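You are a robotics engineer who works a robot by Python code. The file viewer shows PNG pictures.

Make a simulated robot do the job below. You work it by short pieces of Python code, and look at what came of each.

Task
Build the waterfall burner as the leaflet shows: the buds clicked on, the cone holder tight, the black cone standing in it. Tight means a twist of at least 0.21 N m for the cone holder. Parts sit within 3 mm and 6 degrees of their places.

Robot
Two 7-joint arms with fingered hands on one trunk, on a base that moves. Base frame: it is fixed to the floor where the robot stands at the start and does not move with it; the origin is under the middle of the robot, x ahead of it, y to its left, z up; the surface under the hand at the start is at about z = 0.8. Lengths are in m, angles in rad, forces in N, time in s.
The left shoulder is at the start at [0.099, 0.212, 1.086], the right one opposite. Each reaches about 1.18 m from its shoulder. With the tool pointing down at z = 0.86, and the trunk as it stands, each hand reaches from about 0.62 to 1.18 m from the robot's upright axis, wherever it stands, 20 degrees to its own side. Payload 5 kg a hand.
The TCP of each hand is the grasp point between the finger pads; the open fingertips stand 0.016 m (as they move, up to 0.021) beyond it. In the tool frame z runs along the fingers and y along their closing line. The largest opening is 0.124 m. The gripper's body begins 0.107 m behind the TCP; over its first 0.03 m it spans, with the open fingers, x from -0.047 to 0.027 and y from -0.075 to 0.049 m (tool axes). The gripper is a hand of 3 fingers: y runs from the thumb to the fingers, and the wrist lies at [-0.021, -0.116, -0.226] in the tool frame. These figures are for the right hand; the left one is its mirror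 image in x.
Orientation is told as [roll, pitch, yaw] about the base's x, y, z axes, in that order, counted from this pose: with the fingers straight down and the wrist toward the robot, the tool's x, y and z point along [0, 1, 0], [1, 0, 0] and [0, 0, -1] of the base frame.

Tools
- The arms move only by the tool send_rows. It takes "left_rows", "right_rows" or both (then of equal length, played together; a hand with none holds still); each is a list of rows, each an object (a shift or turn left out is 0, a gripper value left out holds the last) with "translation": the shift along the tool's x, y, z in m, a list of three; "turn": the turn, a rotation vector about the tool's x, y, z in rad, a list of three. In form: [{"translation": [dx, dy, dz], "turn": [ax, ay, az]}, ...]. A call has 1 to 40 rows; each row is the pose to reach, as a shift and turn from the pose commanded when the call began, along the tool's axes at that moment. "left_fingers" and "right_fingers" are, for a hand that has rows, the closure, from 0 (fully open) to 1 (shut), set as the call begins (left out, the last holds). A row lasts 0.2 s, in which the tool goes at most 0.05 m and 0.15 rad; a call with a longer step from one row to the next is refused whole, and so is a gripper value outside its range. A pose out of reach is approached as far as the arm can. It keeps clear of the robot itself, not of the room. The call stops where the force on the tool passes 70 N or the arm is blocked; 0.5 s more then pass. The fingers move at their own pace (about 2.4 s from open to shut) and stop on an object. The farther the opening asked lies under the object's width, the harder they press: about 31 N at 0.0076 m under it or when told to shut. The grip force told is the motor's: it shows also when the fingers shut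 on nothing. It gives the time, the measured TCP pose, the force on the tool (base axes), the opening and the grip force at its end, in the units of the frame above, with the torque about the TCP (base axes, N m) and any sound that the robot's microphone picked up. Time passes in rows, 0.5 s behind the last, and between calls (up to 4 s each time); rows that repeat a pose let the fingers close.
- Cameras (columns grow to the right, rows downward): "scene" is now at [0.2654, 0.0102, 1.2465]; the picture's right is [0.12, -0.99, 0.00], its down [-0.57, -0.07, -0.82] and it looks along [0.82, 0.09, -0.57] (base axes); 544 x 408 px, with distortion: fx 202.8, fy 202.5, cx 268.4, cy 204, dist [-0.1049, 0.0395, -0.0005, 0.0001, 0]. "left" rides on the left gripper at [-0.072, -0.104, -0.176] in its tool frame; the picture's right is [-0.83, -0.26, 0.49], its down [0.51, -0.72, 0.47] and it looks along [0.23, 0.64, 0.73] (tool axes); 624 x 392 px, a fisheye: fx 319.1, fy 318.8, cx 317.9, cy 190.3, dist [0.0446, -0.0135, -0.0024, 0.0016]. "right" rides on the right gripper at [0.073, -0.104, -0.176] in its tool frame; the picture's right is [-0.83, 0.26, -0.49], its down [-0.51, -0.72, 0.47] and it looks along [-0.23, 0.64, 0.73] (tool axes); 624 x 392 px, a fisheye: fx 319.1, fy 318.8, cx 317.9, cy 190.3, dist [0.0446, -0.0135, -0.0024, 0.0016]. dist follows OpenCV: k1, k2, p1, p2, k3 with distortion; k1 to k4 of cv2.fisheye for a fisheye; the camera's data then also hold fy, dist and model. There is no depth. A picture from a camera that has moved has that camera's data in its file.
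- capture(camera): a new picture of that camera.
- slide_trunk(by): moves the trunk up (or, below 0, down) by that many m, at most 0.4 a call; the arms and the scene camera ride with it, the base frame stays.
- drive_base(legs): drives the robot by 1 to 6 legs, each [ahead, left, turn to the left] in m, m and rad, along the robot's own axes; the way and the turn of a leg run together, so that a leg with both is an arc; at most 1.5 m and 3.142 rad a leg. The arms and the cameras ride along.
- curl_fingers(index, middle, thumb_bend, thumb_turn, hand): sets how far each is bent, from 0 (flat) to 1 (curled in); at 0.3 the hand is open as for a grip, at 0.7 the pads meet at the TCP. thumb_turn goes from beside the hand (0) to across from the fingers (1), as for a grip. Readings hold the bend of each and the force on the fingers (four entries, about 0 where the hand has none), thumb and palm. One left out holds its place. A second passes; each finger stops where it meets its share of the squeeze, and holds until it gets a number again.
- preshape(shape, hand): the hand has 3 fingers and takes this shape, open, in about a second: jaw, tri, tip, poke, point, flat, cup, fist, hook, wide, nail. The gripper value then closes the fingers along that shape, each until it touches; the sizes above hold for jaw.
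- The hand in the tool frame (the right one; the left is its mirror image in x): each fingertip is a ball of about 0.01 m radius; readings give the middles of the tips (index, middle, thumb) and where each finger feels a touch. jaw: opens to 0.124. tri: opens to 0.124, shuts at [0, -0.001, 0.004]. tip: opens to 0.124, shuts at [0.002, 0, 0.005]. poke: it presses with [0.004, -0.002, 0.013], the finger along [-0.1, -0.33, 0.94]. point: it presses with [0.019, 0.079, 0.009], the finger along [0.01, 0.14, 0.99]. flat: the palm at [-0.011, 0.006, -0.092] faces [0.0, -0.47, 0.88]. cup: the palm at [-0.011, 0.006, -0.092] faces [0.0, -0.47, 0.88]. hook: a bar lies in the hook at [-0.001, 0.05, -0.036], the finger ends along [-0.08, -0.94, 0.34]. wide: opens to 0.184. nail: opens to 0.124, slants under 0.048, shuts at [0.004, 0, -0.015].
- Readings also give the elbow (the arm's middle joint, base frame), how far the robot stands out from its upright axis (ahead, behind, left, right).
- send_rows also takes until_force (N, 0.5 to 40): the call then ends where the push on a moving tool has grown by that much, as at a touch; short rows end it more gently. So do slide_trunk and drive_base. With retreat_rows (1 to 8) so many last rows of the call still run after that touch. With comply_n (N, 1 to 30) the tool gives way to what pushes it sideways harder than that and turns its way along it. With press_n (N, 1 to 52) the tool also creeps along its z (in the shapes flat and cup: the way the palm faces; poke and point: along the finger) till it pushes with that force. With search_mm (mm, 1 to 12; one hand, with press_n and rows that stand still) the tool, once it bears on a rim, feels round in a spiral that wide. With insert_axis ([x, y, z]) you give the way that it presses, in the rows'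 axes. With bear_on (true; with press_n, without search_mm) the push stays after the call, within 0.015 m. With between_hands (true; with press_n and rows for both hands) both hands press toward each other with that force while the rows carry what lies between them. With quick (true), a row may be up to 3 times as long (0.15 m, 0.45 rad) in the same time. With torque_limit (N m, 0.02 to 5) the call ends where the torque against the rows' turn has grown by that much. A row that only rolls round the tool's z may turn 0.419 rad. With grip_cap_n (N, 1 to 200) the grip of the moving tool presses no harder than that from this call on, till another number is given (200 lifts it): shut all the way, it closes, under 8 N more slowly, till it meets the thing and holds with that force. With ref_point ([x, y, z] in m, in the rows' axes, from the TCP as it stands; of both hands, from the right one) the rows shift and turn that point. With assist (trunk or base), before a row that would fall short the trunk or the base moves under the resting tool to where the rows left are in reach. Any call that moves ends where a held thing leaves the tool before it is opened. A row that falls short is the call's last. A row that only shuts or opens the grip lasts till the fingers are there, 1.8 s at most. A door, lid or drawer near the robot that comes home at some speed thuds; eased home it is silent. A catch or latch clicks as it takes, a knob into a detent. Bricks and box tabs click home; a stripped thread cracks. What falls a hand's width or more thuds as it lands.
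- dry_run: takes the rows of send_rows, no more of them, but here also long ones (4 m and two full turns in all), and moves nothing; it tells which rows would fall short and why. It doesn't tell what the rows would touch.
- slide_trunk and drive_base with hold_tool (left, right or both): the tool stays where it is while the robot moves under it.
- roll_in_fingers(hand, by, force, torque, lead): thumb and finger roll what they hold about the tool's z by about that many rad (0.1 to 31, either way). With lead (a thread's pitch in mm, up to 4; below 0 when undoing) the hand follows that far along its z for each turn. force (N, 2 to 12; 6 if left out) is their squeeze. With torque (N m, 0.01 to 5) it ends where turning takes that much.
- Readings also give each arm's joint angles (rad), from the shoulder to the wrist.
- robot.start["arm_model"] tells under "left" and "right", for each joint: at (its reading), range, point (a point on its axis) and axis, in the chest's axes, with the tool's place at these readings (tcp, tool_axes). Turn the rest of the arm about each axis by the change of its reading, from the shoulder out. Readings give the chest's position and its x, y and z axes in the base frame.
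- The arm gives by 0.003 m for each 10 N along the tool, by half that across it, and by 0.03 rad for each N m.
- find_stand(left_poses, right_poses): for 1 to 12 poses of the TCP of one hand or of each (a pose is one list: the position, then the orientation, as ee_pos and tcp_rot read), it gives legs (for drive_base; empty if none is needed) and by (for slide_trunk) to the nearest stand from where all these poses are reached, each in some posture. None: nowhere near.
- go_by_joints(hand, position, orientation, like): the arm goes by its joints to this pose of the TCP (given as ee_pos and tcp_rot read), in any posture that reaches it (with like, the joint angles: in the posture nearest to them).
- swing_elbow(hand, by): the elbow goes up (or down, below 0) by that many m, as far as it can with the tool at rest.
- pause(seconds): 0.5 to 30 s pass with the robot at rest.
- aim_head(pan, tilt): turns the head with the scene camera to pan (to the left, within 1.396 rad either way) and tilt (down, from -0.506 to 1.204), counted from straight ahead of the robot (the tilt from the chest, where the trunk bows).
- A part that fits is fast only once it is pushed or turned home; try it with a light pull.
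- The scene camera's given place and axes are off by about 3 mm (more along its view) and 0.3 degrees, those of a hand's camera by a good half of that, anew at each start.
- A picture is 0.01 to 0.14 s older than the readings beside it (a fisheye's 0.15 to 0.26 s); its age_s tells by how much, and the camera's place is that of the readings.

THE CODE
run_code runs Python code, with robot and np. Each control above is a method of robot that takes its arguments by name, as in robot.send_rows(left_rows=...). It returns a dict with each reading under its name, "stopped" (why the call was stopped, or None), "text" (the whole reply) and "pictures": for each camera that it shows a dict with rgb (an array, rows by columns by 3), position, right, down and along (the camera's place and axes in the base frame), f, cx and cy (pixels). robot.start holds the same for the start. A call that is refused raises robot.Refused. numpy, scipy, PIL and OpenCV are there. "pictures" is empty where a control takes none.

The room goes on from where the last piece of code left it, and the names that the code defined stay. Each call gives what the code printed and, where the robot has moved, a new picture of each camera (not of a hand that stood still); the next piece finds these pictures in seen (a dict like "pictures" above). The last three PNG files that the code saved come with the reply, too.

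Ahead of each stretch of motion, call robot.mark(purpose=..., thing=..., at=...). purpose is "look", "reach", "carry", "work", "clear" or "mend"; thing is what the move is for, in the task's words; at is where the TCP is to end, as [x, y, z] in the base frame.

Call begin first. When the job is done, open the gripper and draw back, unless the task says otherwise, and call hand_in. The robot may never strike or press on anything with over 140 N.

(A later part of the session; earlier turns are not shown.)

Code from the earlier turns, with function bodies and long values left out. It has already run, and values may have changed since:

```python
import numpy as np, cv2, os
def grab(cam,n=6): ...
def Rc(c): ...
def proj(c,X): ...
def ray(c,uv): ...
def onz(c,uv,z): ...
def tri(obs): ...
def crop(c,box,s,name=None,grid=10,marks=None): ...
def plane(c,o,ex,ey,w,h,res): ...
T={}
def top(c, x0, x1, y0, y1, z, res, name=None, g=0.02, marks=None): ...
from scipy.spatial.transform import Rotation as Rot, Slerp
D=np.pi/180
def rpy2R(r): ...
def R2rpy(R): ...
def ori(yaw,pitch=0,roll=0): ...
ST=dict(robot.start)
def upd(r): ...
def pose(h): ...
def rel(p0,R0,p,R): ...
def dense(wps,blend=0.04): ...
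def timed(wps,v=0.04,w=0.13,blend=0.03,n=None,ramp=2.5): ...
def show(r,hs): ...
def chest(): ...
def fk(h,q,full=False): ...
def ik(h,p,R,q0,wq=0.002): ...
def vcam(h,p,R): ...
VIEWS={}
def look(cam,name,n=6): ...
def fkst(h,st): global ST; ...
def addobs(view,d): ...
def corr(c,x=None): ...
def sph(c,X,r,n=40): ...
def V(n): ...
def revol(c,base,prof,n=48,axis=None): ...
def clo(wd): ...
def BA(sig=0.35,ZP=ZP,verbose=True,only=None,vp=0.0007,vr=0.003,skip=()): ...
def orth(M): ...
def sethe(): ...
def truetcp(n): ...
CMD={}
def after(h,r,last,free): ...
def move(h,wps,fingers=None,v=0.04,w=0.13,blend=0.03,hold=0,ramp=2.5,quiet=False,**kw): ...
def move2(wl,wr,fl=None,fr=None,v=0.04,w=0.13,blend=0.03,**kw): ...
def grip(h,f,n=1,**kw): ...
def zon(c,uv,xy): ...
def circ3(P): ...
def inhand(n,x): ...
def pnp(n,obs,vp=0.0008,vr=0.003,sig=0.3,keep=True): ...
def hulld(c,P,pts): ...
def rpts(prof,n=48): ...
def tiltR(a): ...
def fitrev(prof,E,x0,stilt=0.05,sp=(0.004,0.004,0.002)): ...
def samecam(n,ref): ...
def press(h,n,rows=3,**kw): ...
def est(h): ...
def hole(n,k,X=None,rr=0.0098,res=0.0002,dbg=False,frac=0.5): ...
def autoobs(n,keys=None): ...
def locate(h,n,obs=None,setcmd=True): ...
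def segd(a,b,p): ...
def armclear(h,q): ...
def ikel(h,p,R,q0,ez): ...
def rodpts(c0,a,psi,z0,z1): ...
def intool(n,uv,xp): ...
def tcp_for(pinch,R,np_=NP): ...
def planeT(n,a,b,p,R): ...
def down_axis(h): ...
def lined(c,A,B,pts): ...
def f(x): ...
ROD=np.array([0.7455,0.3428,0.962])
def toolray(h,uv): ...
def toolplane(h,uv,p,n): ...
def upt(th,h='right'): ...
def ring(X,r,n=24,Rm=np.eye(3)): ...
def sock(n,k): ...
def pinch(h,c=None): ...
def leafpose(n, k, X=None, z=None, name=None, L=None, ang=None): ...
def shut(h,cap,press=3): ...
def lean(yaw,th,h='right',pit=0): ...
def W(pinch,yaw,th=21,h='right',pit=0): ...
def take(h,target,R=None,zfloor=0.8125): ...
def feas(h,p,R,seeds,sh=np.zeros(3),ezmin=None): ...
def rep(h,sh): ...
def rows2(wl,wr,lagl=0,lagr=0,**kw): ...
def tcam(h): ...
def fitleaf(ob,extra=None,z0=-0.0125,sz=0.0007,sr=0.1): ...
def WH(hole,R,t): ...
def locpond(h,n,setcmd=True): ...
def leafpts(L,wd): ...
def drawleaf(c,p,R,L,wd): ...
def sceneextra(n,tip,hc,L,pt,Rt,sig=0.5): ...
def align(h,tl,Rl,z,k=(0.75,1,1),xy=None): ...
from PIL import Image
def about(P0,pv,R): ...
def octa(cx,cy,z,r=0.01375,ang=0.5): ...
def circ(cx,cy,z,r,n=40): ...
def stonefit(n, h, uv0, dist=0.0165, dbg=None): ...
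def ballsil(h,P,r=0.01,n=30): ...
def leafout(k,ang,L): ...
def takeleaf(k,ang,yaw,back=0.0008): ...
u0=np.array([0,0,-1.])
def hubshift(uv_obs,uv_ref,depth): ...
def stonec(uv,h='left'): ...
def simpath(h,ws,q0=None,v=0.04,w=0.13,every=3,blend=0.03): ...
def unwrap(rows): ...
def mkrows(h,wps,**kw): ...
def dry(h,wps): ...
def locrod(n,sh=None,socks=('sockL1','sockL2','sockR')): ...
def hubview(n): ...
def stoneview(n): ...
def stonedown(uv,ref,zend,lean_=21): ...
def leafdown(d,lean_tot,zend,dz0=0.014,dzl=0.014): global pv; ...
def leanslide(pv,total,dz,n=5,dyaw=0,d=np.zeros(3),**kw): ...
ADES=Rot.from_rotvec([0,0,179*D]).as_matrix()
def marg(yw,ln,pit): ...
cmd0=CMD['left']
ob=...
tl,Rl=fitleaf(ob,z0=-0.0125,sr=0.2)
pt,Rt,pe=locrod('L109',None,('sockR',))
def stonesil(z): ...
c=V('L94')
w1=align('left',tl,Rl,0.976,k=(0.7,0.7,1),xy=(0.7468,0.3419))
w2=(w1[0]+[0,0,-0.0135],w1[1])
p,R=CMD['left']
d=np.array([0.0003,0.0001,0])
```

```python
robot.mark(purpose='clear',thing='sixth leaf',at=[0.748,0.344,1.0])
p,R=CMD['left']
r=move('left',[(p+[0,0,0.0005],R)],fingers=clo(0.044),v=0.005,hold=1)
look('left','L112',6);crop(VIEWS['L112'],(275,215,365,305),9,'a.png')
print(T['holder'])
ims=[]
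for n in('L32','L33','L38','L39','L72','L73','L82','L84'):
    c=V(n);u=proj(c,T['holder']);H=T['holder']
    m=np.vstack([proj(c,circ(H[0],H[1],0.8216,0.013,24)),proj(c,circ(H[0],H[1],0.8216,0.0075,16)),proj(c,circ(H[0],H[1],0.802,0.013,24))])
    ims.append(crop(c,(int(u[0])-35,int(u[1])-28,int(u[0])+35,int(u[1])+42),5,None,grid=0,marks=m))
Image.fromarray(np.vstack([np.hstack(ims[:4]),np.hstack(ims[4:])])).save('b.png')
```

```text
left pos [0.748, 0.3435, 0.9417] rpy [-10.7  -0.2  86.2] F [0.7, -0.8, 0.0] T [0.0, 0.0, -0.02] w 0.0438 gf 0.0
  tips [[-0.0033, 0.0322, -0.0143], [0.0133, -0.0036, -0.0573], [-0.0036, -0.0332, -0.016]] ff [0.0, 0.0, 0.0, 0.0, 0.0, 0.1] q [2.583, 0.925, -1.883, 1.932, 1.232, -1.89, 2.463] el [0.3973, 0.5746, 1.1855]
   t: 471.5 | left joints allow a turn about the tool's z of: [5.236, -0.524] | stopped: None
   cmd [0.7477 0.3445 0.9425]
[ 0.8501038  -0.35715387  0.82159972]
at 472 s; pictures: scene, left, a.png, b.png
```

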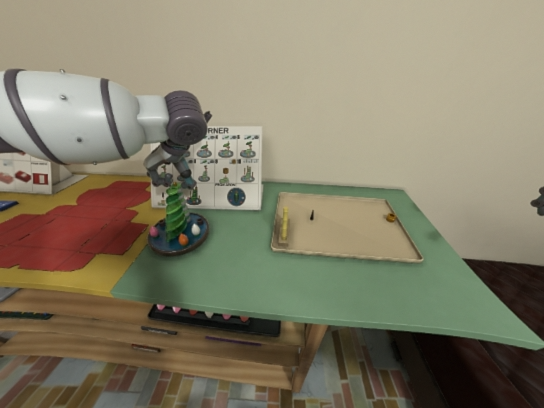

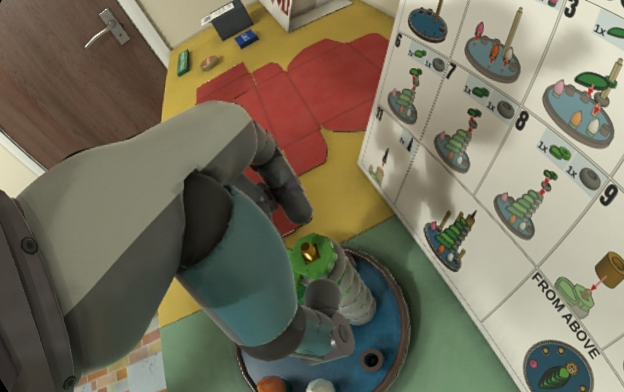

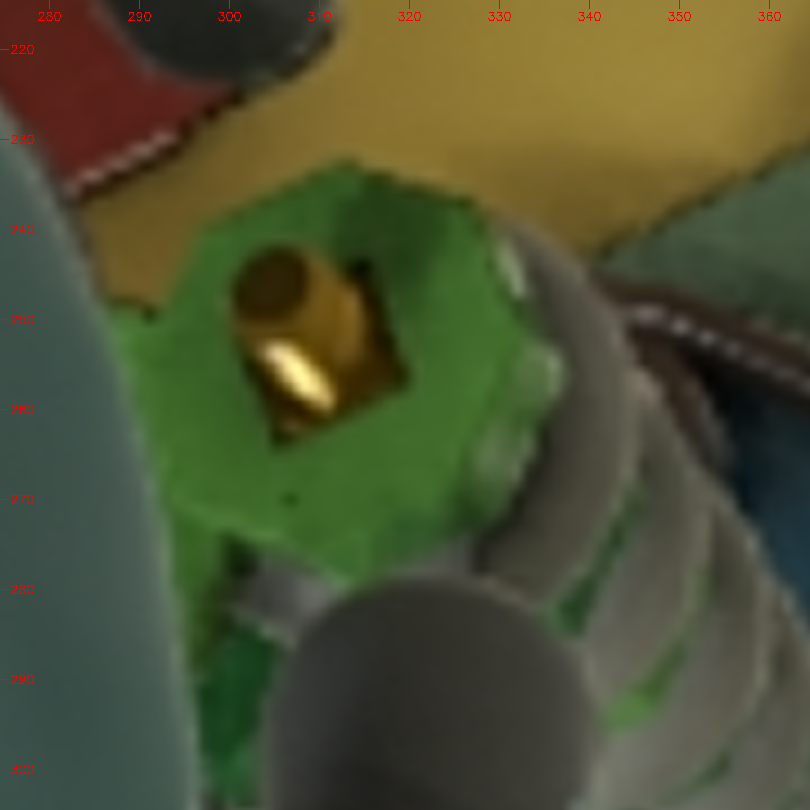

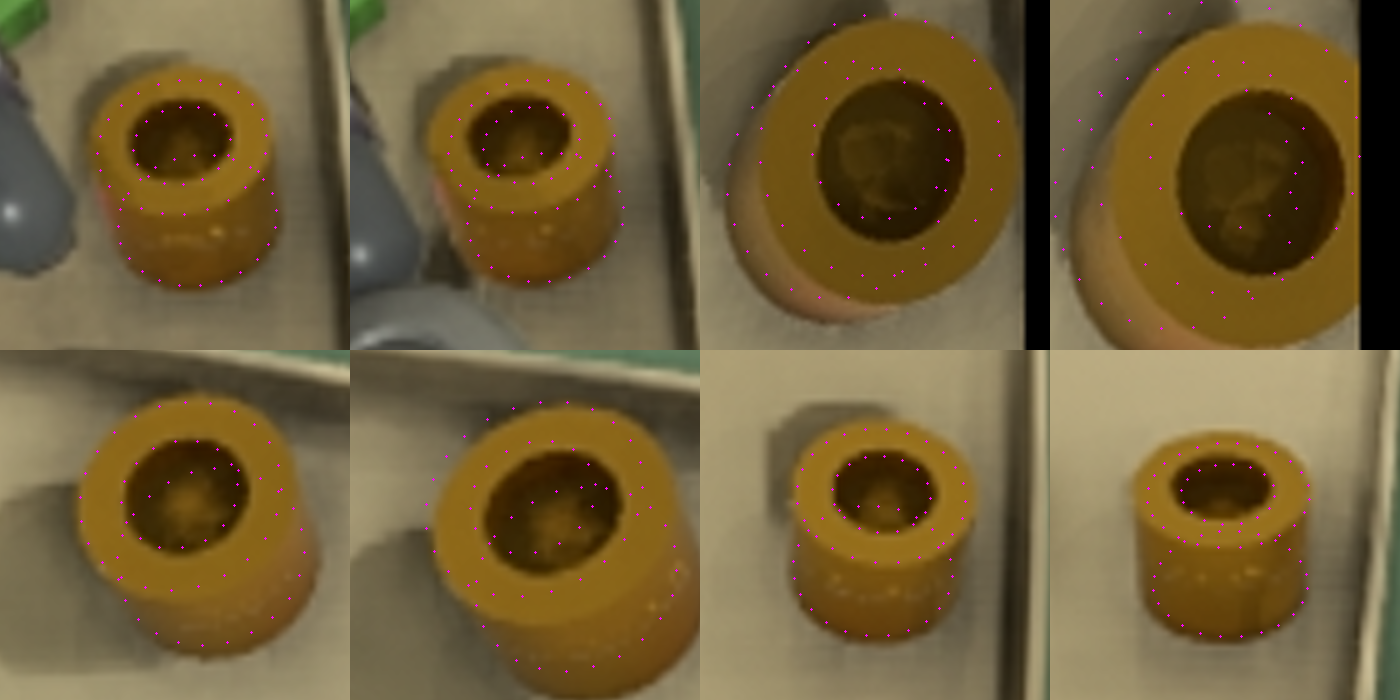

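```python
robot.mark(purpose='reach',thing='cone holder',at=[0.850,-0.355,0.82])
H=np.array([0.8502,-0.357,0.823]);pc=pinch('left');p,R=CMD['left'];Rh=ori(0)
TP=np.array([-0.001,0,0.005])
ws=[(p+[0,0,1.005-pc[2]],R),W([0.80,0.0,1.015],45,5,'left'),WH([H[0]-0.005,H[1]+0.04,0.93],ori(3),TP),WH([H[0],H[1],0.855],Rh,TP)]
t_=dry('left',ws+[WH([H[0],H[1],0.81],Rh,TP)]);print(t_)
if t_.startswith('every'):
    r=move('left',ws)
    r=upd(robot.preshape(shape='tip',hand='left'));show(r,['left'])
    look('left','L113',6);c=V('L113');u=proj(c,H)
    m=np.vstack([proj(c,circ(H[0],H[1],0.823,0.0137,24)),proj(c,circ(H[0],H[1],0.823,0.008,16)),proj(c,circ(H[0],H[1],0.802,0.0137,24))])
    crop(c,(int(u[0])-45,int(u[1])-40,int(u[0])+45,int(u[1])+50),9,'a.png',marks=m);print(armclear('left',ST['left_joint angles']))
```

```text
every row is in reach
left fingertips at the last pose, as now bent (base frame): [[0.881, -0.359, 0.824], [0.845, -0.343, 0.868], [0.816, -0.359, 0.827]]
left pos [0.8476, -0.3558, 0.855] rpy [0.2 0.2 0.1] F [1.0, 0.3, 0.3] T [0.0, -0.03, 0.02] w 0.0438 gf 0.0
  tips [[-0.0033, 0.0322, -0.0143], [0.0133, -0.0036, -0.0573], [-0.0036, -0.0332, -0.016]] ff [0.1, 0.0, 0.0, 0.0, 0.1, 0.1] q [2.231, -0.223, -1.614, 1.025, 0.998, -1.36, 1.325] el [0.559, 0.0726, 1.0934]
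   t: 476.5 | left joints allow a turn about the tool's z of: [1.745, -0.524] | stopped: None
   cmd [ 0.8502 -0.356   0.86  ]
left pos [0.8481, -0.3557, 0.855] rpy [0.2 0.2 0.2] F [0.6, 0.3, -0.5] T [0.0, -0.01, -0.02] w 0.1106 gf 0.1
  tips [[-0.0009, 0.068, 0.0043], [0.0133, -0.0036, -0.0573], [-0.0005, -0.0711, 0.0017]] ff [0.0, 0.0, 0.0, 0.0, 0.0, 0.0] q [2.231, -0.222, -1.614, 1.026, 0.998, -1.358, 1.326] el [0.559, 0.0726, 1.0934]
   t: 477.4 | stopped: None
(array([0.191, 0.257]), array([0.558, 0.071, 1.093]))
at 478 s; pictures: scene, left, a.png
```

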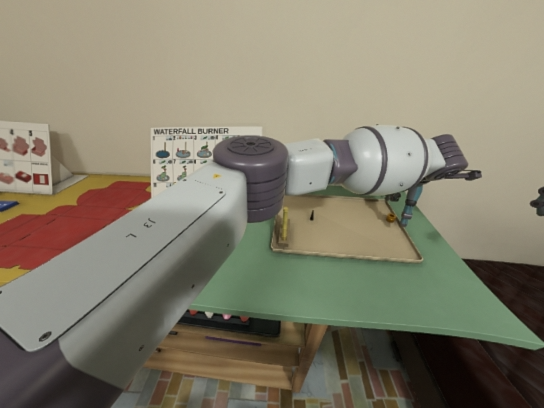

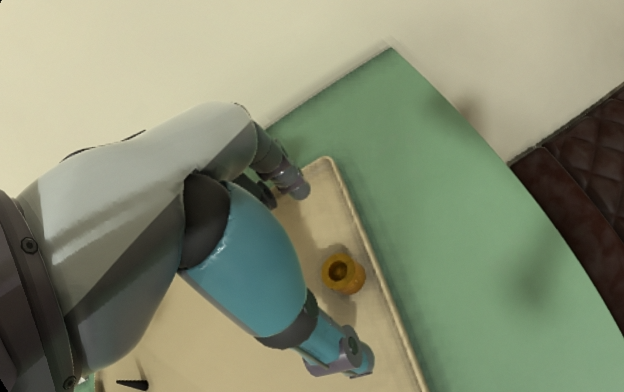

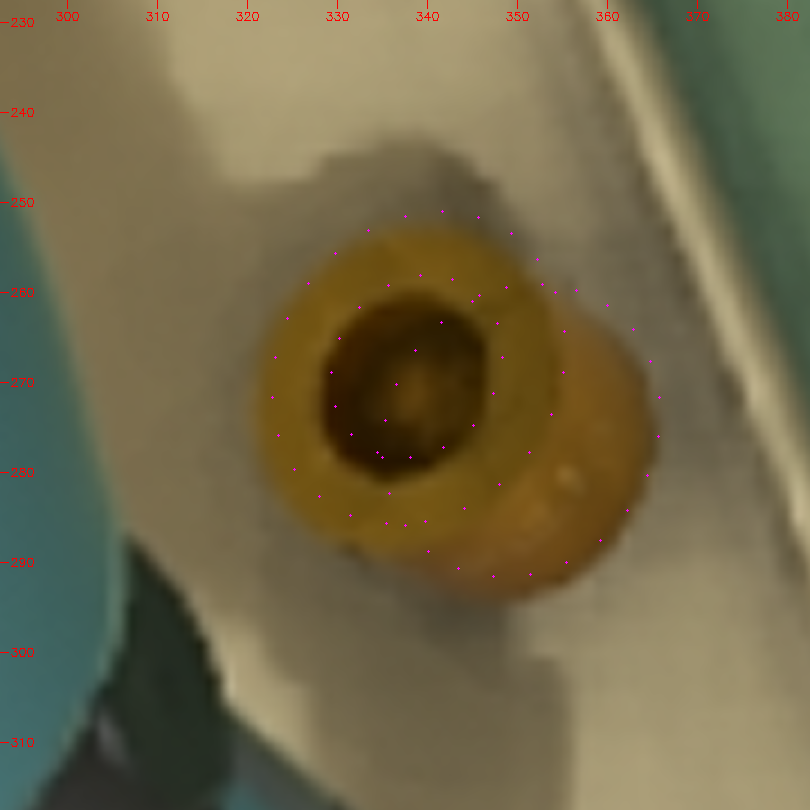

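```python
H=onz(V('L113'),(337.4,270.6),0.823);pt,Rt=truetcp('L113');print(H,pt,est('left')[0],CMD['left'][0])
CMD['left']=((CMD['left'][0]+pt)/2,CMD['left'][1]);TP=np.array([-0.0015,-0.0005,0.005])
r=move('left',[WH([H[0],H[1],0.842],Rh,TP),WH([H[0],H[1],0.8165],Rh,TP)],fingers=clo(0.042),v=0.005,blend=0.003,ramp=1.5,until_force=3)
look('left','L114',6);crop(VIEWS['L114'],(265,200,385,320),7,'a.png')
```

```text
[ 0.84882406 -0.35540283  0.823     ] [ 0.84799416 -0.35650295  0.85612984] [ 0.84786881 -0.35621801  0.8552753 ] [ 0.8502 -0.356   0.86  ]
left pos [0.8474, -0.3529, 0.8207] rpy [0.2 0.2 0.2] F [0.0, -0.3, 0.5] T [-0.01, -0.01, 0.03] w 0.0419 gf 0.1
  tips [[-0.0008, 0.0317, 0.0055], [0.0133, -0.0036, -0.0573], [-0.0003, -0.0316, 0.0042]] ff [0.3, 0.0, 0.0, 0.0, 0.0, 0.0] q [2.185, -0.216, -1.63, 1.03, 0.96, -1.335, 1.344] el [0.5601, 0.0733, 1.0718]
   t: 480.0 | left_touch: [[-0.0046, 0.0327, 0.0172], -, -] | left joints allow a turn about the tool's z of: [1.745, -0.524] | stopped in row 9 (left hand): the force on the tool changed by as much as was asked; the commanded pose now lies on the row's line, as far along as the tool got | stopped: stopped in row 9 (left hand): the force on the tool changed by as much as was asked; the commanded pose now lies on the row's line, as far along as the tool got
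   cmd [ 0.8478 -0.3531  0.8203]
at 480 s; pictures: scene, left, a.png
```

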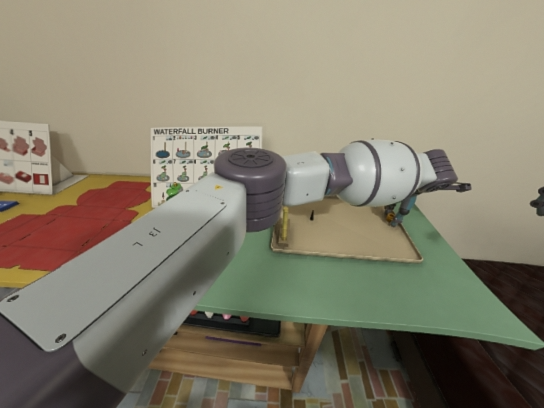

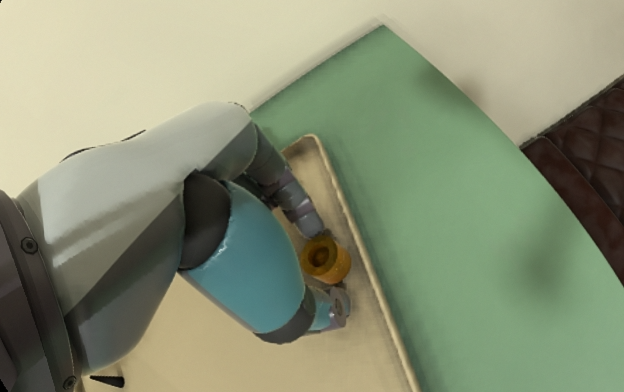

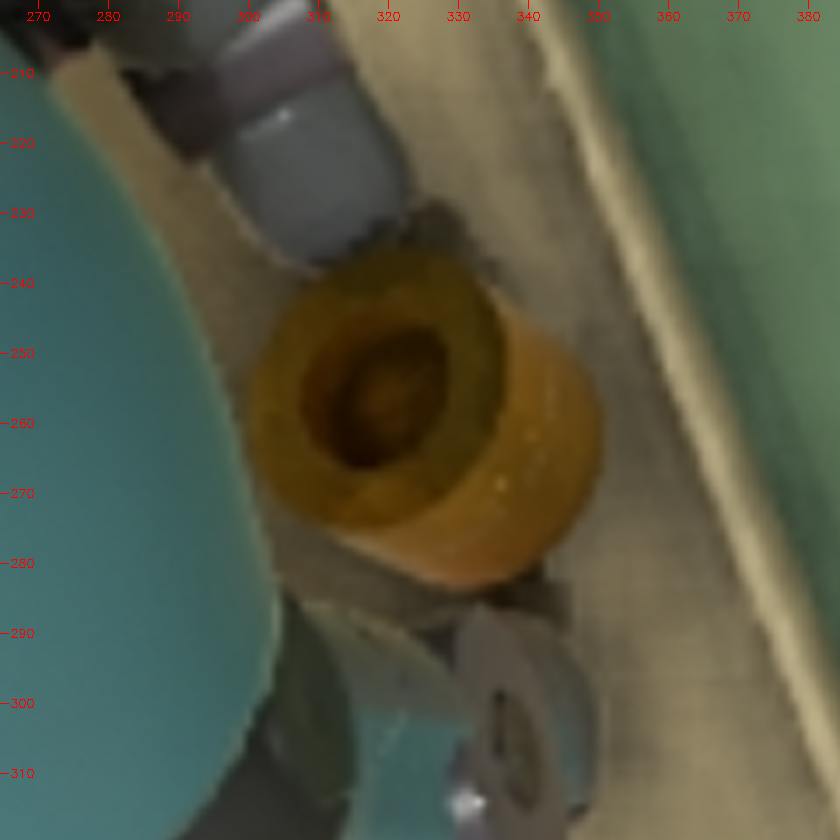

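```python
a=toolplane('left',(318.3,255.5),np.array([0,0,-0.0025]),u0);print(a.round(4))
def holdermarks(t,Rm=np.eye(3),hh=0.021,r_=0.0137):
    P=np.vstack([circ(0,0,0,r_,28),circ(0,0,0,0.008,16),circ(0,0,hh,r_,28)]);return proj(tcam('left'),P@Rm.T+t)
crop(VIEWS['L114'],(285,220,365,300),10,'a.png',marks=np.vstack([holdermarks(a),ballsil('left',ST['left_fingertips'][0]),ballsil('left',ST['left_fingertips'][2])]))
```

```text
[-0.0023 -0.0004 -0.0025]
at 480 s; pictures: a.png
```

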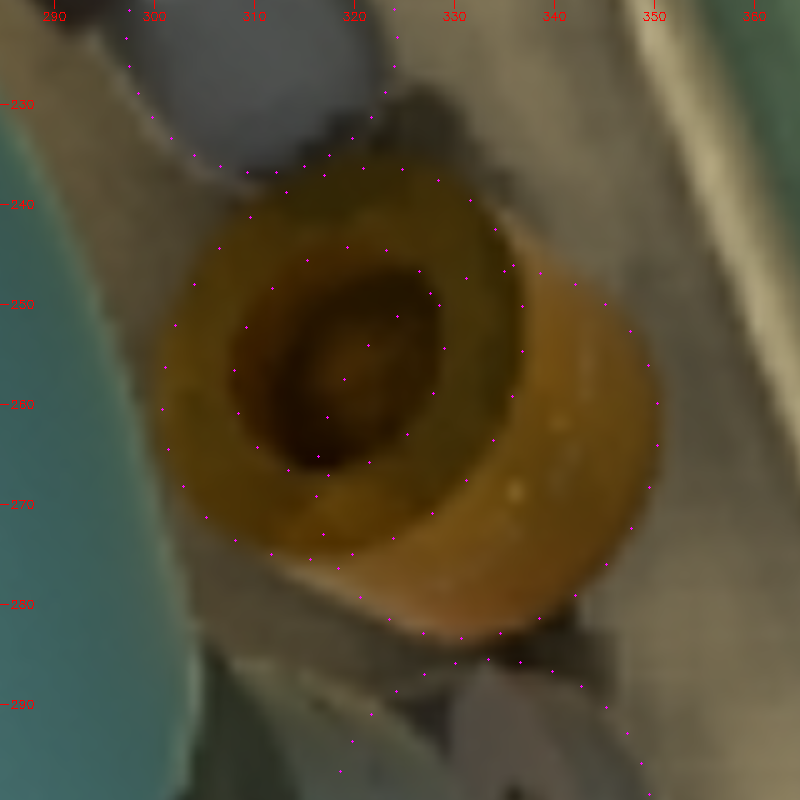

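```python
p,R=CMD['left'];q1=(p+R@np.array([-0.0008,0,0])+[0,0,0.001],R)
r=move('left',[q1],fingers=1.0,v=0.003,ramp=1,hold=4,grip_cap_n=10);print(r.get('left_touch'))
robot.mark(purpose='carry',thing='cone holder',at=[0.7455,0.344,0.98])
p,R=CMD['left']
r=move('left',[(p+[0,0.002,0.035],R)],v=0.008,ramp=1.5)
look('left','L115',6);crop(VIEWS['L115'],(285,220,365,300),10,'a.png',grid=5)
```

```text
left pos [0.8481, -0.3551, 0.8213] rpy [0.2 0.2 0.2] F [0.3, -0.6, -0.2] T [0.01, 0.0, 0.04] w 0.0268 gf 10.7
  tips [[-0.002, 0.0202, 0.0049], [0.0127, -0.0046, -0.0601], [-0.0004, -0.0223, 0.003]] ff [7.8, 0.1, 0.0, 0.0, 7.5, 0.0] q [2.187, -0.22, -1.63, 1.023, 0.962, -1.335, 1.339] el [0.5607, 0.0746, 1.0727]
   t: 481.4 | left_mean force: [0.1, 0.17, -0.13] | left_touch: [[-0.003, 0.0129, 0.0054], -, [-0.0022, -0.0145, 0.0026]] | right_mean force: [0.01, 0.09, 0.15] | left joints allow a turn about the tool's z of: [1.745, -0.524] | stopped: None
   cmd [ 0.8478 -0.3539  0.8213]
[[-0.003, 0.0129, 0.0054], None, [-0.0022, -0.0145, 0.0026]]
left pos [0.8486, -0.3543, 0.857] rpy [0.2 0.2 0.1] F [0.1, -0.3, -0.8] T [0.03, -0.01, 0.01] w 0.0251 gf 10.2
  tips [[-0.002, 0.0202, 0.0049], [0.0133, -0.003, -0.0708], [-0.0004, -0.0223, 0.003]] ff [8.0, 0.0, 0.0, 0.1, 8.0, 0.1] q [2.218, -0.216, -1.59, 1.03, 0.976, -1.372, 1.316] el [0.5568, 0.0745, 1.086]
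   t: 482.9 | left_touch: [[-0.0027, 0.0126, 0.0046], -, [-0.0022, -0.0148, 0.0034]] | left joints allow a turn about the tool's z of: [1.745, -0.524] | stopped: None
   cmd [ 0.8478 -0.3519  0.8563]
at 483 s; pictures: scene, left, a.png
```

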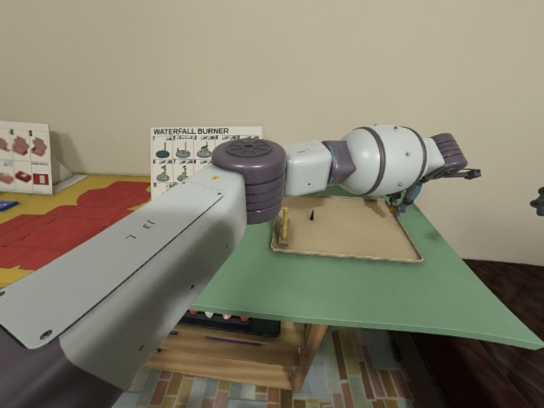

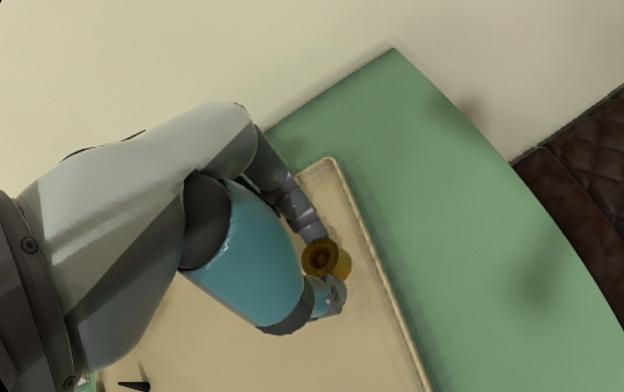

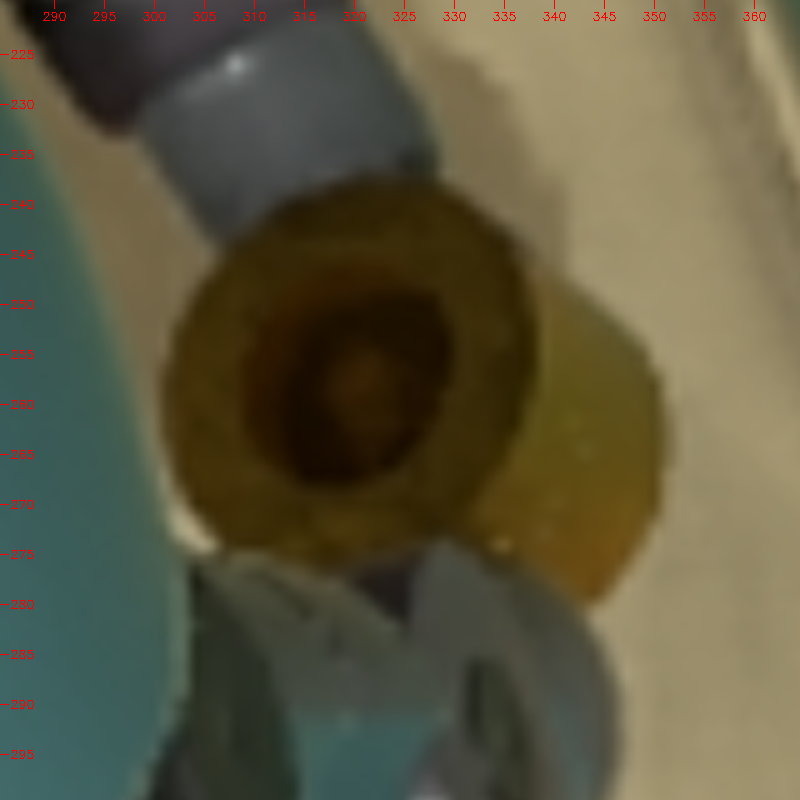

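```python
th=toolplane('left',(319.4,257.2),np.array([0,0,-0.0018]),u0);print(th.round(4));hb=th+[0,0,0.021]
Rr=ori(20);p,R=CMD['left']
ws=[(p+[0,0.005,0.06],R),WH([0.82,-0.2,0.99],ori(5),hb),WH([0.755,0.28,1.0],Rr,hb),WH([ROD[0]+0.001,ROD[1],0.977],Rr,hb)]
t_=dry('left',ws+[WH([ROD[0],ROD[1],0.945],Rr,hb),WH([ROD[0],ROD[1],0.945],ori(-60),hb)]);print(t_)
r=move('left',ws,v=0.036,blend=0.035)
look('left','L116',6);pe,Re=est('left');pt,Rt=truetcp('L116');print('bottom est',(pe+Re@hb).round(4),'cam',(pt+Rt@hb).round(4))
c=V('L116');crop(c,(285,220,405,330),8,'a.png',grid=5,marks=np.vstack([holdermarks(th),proj(c,np.vstack([circ(*ROD[:2],0.962,0.0036,12),octa(*ROD[:2],0.9518,ang=-1),rodpts(ROD,0.0106,-1*D,0.9518,0.9518)]))]))
look('scene','S22',6); VIEWS['S22']['dx']=np.zeros(6);crop(V('S22'),(145,150,215,220),11,'b.png')
```

```text
[-0.0024 -0.0016 -0.0018]
every row is in reach
left fingertips at the last pose, as now bent (base frame): [[0.76, 0.323, 0.963], [0.762, 0.351, 1.039], [0.74, 0.362, 0.965]]
left pos [0.7504, 0.3448, 0.9998] rpy [ 0.3  0.2 19.7] F [-0.9, 0.5, -0.4] T [0.01, 0.02, 0.0] w 0.0251 gf 10.1
  tips [[-0.002, 0.0202, 0.0049], [0.0133, -0.003, -0.0708], [-0.0004, -0.0223, 0.003]] ff [7.7, 0.1, 0.1, 0.0, 7.7, 0.0] q [2.37, 1.136, -1.459, 1.983, 1.143, -1.536, 1.155] el [0.3311, 0.6272, 1.1293]
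   t: 488.3 | left_touch: [[-0.003, 0.0132, 0.0055], -, [-0.0023, -0.0154, 0.0026]] | left joints allow a turn about the tool's z of: [3.84, -2.094] | stopped: None
   cmd [0.7472 0.3456 0.9962]
bottom est [0.749  0.3414 0.9808] cam [0.7488 0.3416 0.9804]
at 488 s; pictures: scene, left, a.png, b.png
```

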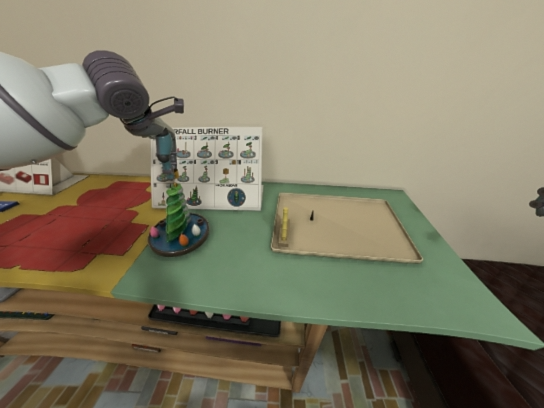

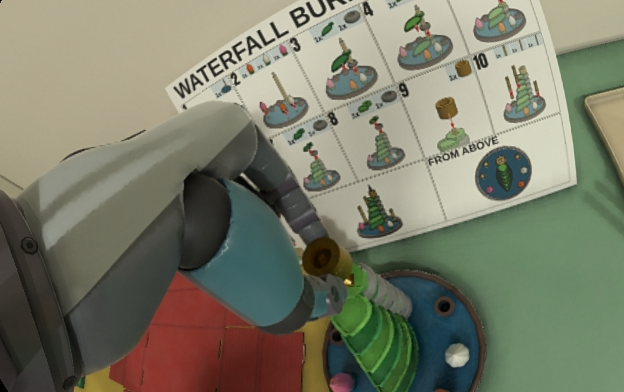

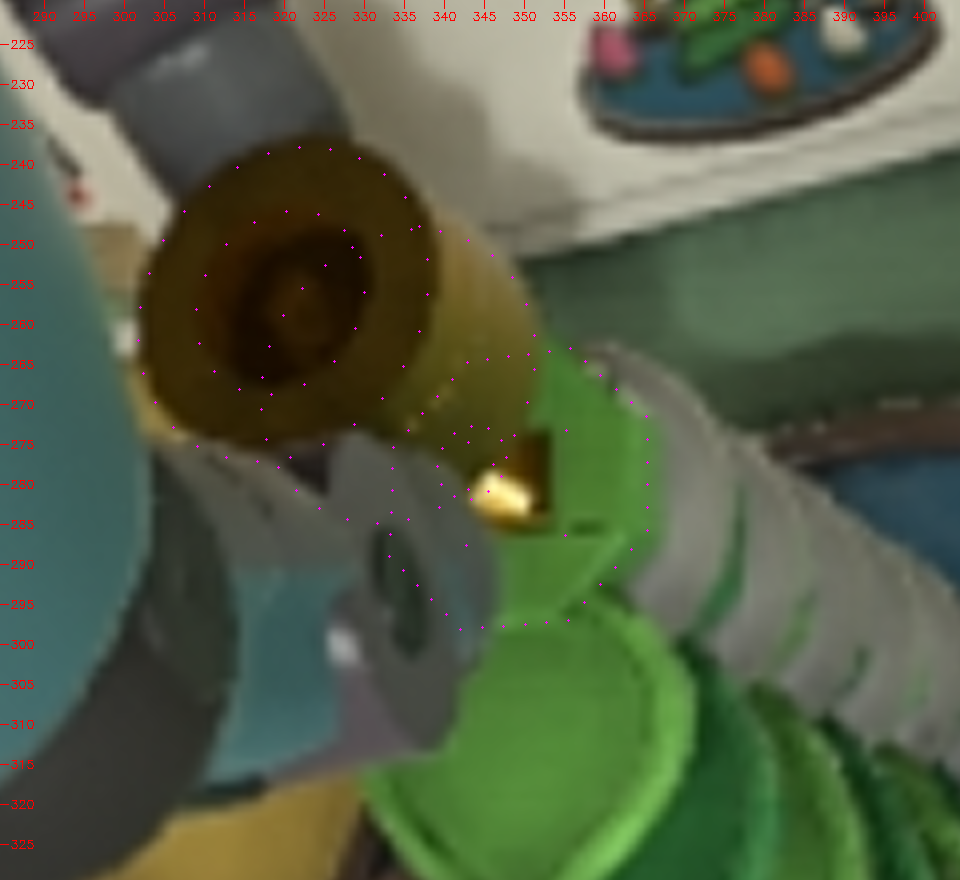

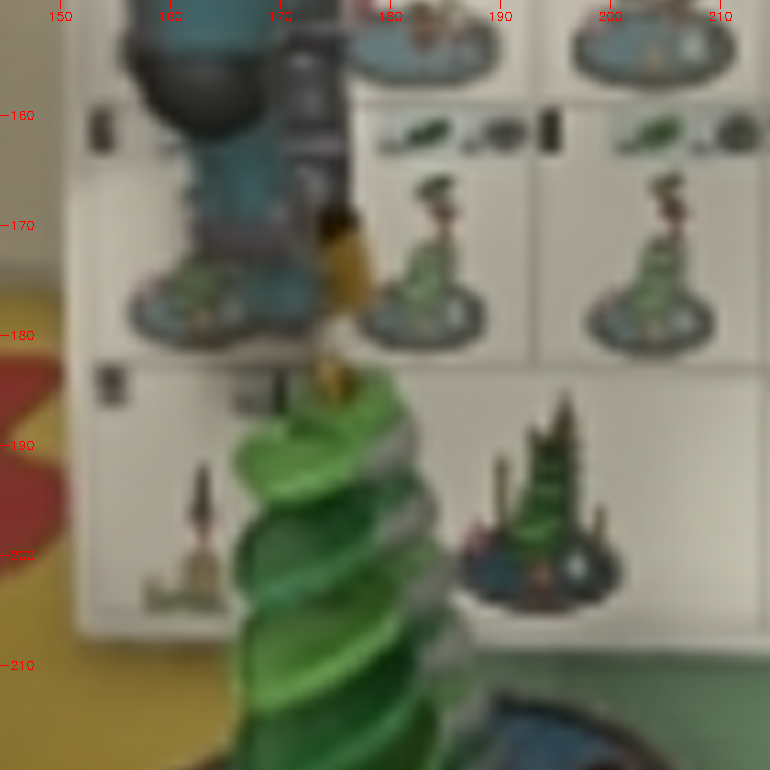

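```python
p,R=CMD['left'];d=np.array([-0.0013,0.0007,0])
r=move('left',[(p+d+[0,0,-0.006],R),(p+d+[0,0,-0.024],R)],v=0.003,blend=0.002,ramp=1.5,until_force=3)
def holdview(n):
    look('left',n,8);pe,Re=est('left');pt,Rt=truetcp(n);print('bottom est',(pe+Re@hb).round(4),'cam',(pt+Rt@hb).round(4))
    c=V(n);crop(c,(285,220,385,310),9,'a.png',grid=5,marks=np.vstack([holdermarks(th),proj(c,octa(*ROD[:2],0.954,ang=-1))]))
    look('scene',n+'s',6); VIEWS[n+'s']['dx']=np.zeros(6);crop(V(n+'s'),(155,160,200,205),16,'b.png')
holdview('L117')
```

```text
left pos [0.7495, 0.3448, 0.982] rpy [ 0.3  0.2 19.7] F [-0.2, 0.6, 1.0] T [-0.03, -0.02, -0.02] w 0.0251 gf 9.8
  tips [[-0.002, 0.0202, 0.0049], [0.0133, -0.003, -0.0708], [-0.0003, -0.0217, 0.0026]] ff [8.2, 0.0, 0.1, 0.0, 8.0, 0.1] q [2.34, 1.145, -1.463, 1.995, 1.121, -1.518, 1.169] el [0.3289, 0.6317, 1.118]
   t: 490.7 | left_touch: [[-0.0026, 0.0135, 0.0049], -, [-0.002, -0.0143, 0.0031]] | left joints allow a turn about the tool's z of: [3.84, -2.094] | stopped in row 9 (left hand): the force on the tool changed by as much as was asked; the commanded pose now lies on the row's line, as far along as the tool got | stopped: stopped in row 9 (left hand): the force on the tool changed by as much as was asked; the commanded pose now lies on the row's line, as far along as the tool got
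   cmd [0.7487 0.3447 0.9818]
bottom est [0.7479 0.342  0.9626] cam [0.7474 0.3425 0.9628]
at 491 s; pictures: scene, left, a.png, b.png
```

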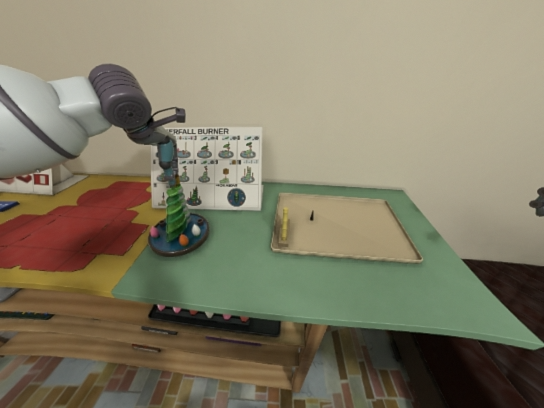

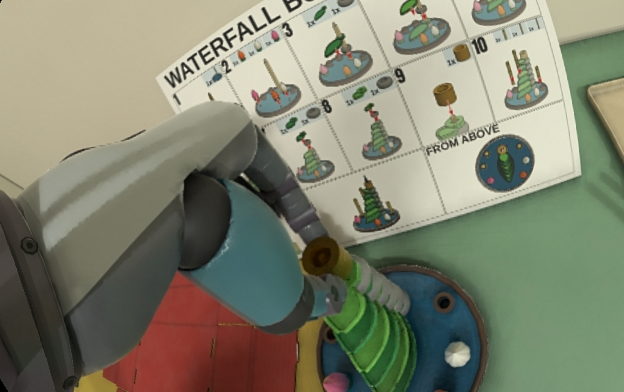

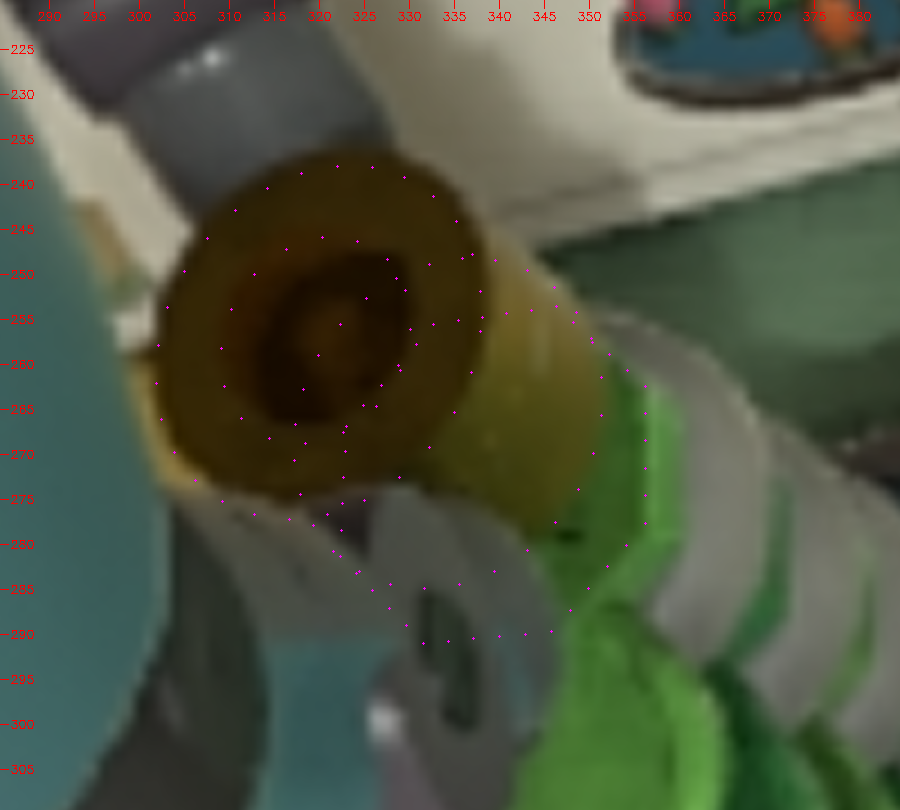

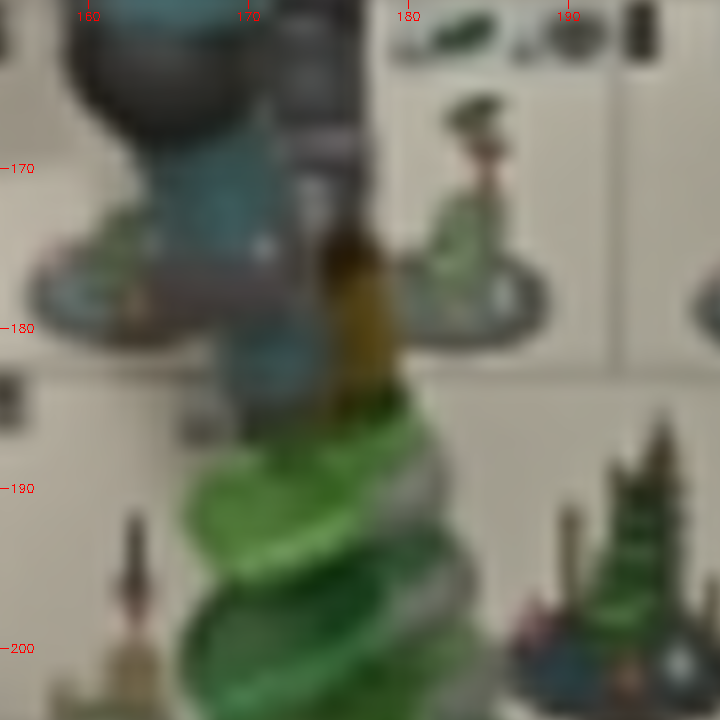

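```python
p,R=CMD['left'];d=np.array([-0.0022,0.0004,0])
r=move('left',[(p+d*0.5+[0,0,0.0007],R),(p+d+[0,0,0.0005],R),(p+d+[0,0,-0.007],R)],v=0.002,blend=0.0,ramp=1,until_force=3)
holdview('L118')
```

```text
left pos [0.7458, 0.3464, 0.976] rpy [ 0.3  0.2 19.7] F [-0.2, 0.5, -2.2] T [0.0, -0.02, 0.0] w 0.025 gf 10.2
  tips [[-0.002, 0.0202, 0.0049], [0.0133, -0.003, -0.0708], [-0.0003, -0.0217, 0.0026]] ff [7.9, 0.0, 0.0, 0.1, 7.8, 0.1] q [2.332, 1.15, -1.461, 2.004, 1.115, -1.515, 1.173] el [0.3252, 0.6346, 1.1166]
   t: 492.4 | left_touch: [[-0.0038, 0.0128, 0.0052], -, [-0.0016, -0.0138, 0.0031]] | left joints allow a turn about the tool's z of: [3.84, -2.094] | stopped in row 6 (left hand): the force on the tool changed by as much as was asked; the commanded pose now lies on the row's line, as far along as the tool got | stopped: stopped in row 6 (left hand): the force on the tool changed by as much as was asked; the commanded pose now lies on the row's line, as far along as the tool got
   cmd [0.7458 0.3455 0.9768]
bottom est [0.745  0.3428 0.9576] cam [0.7461 0.3434 0.9575]
at 492 s; pictures: scene, left, a.png, b.png
```

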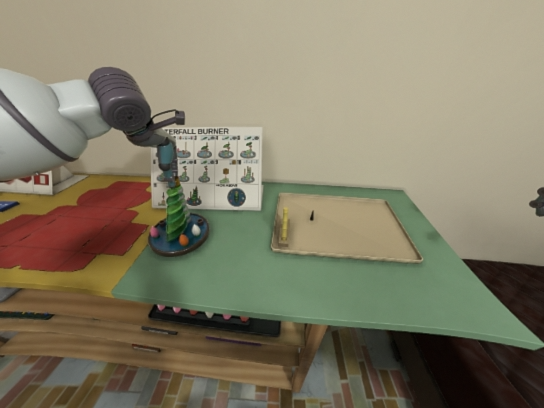

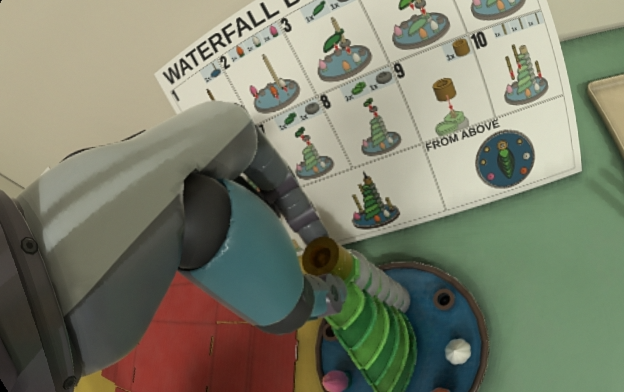

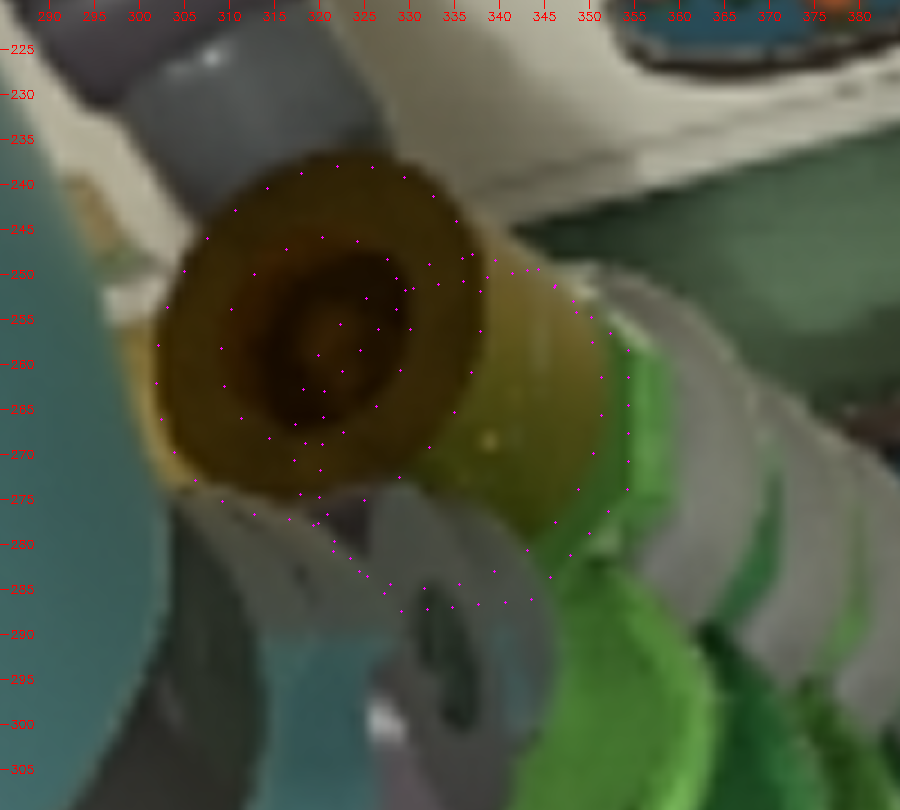

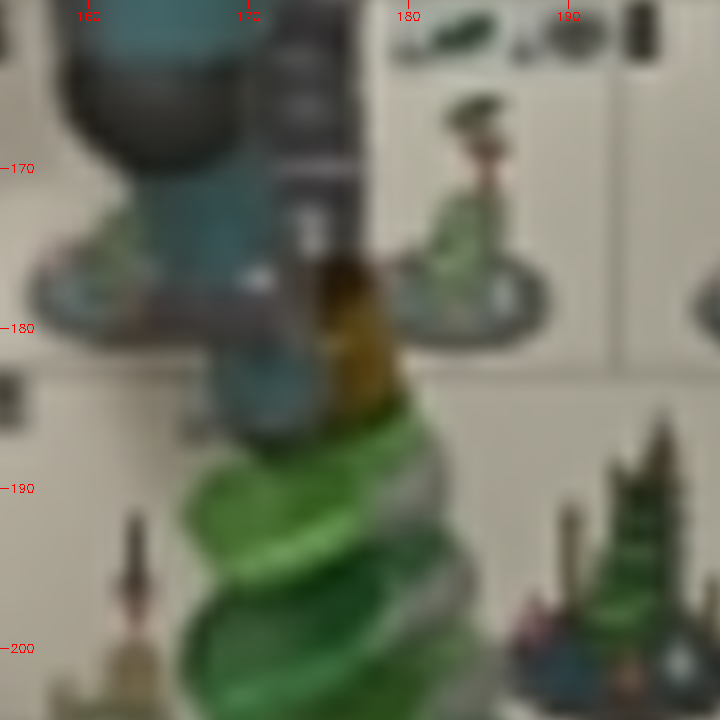

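```python
robot.mark(purpose='work',thing='cone holder',at=[0.7458,0.3455,0.972])
r=upd(robot.roll_in_fingers(hand='left',by=19,force=6,torque=0.08,lead=1.25));show(r,['left'])
after('left',r,CMD['left'],False)
holdview('L119')
```

```text
left pos [0.7454, 0.3458, 0.9741] rpy [ 0.3  0.2 19.7] F [0.3, 1.3, -0.5] T [0.02, 0.02, 0.0] w 0.0332 gf 0.1
  tips [[-0.0028, 0.0245, 0.0049], [0.013, -0.0041, -0.0621], [0.0, -0.0273, 0.003]] ff [0.0, 0.1, 0.1, 0.0, 0.0, 0.0] q [2.327, 1.152, -1.461, 2.007, 1.112, -1.511, 1.175] el [0.3254, 0.6351, 1.1136]
   t: 551.7 | fingers rolled: 18.972 | strokes: 30 | stopped: None
bottom est [0.7446 0.3423 0.9552] cam [0.7461 0.3427 0.9545]
at 552 s; pictures: scene, left, a.png, b.png
```

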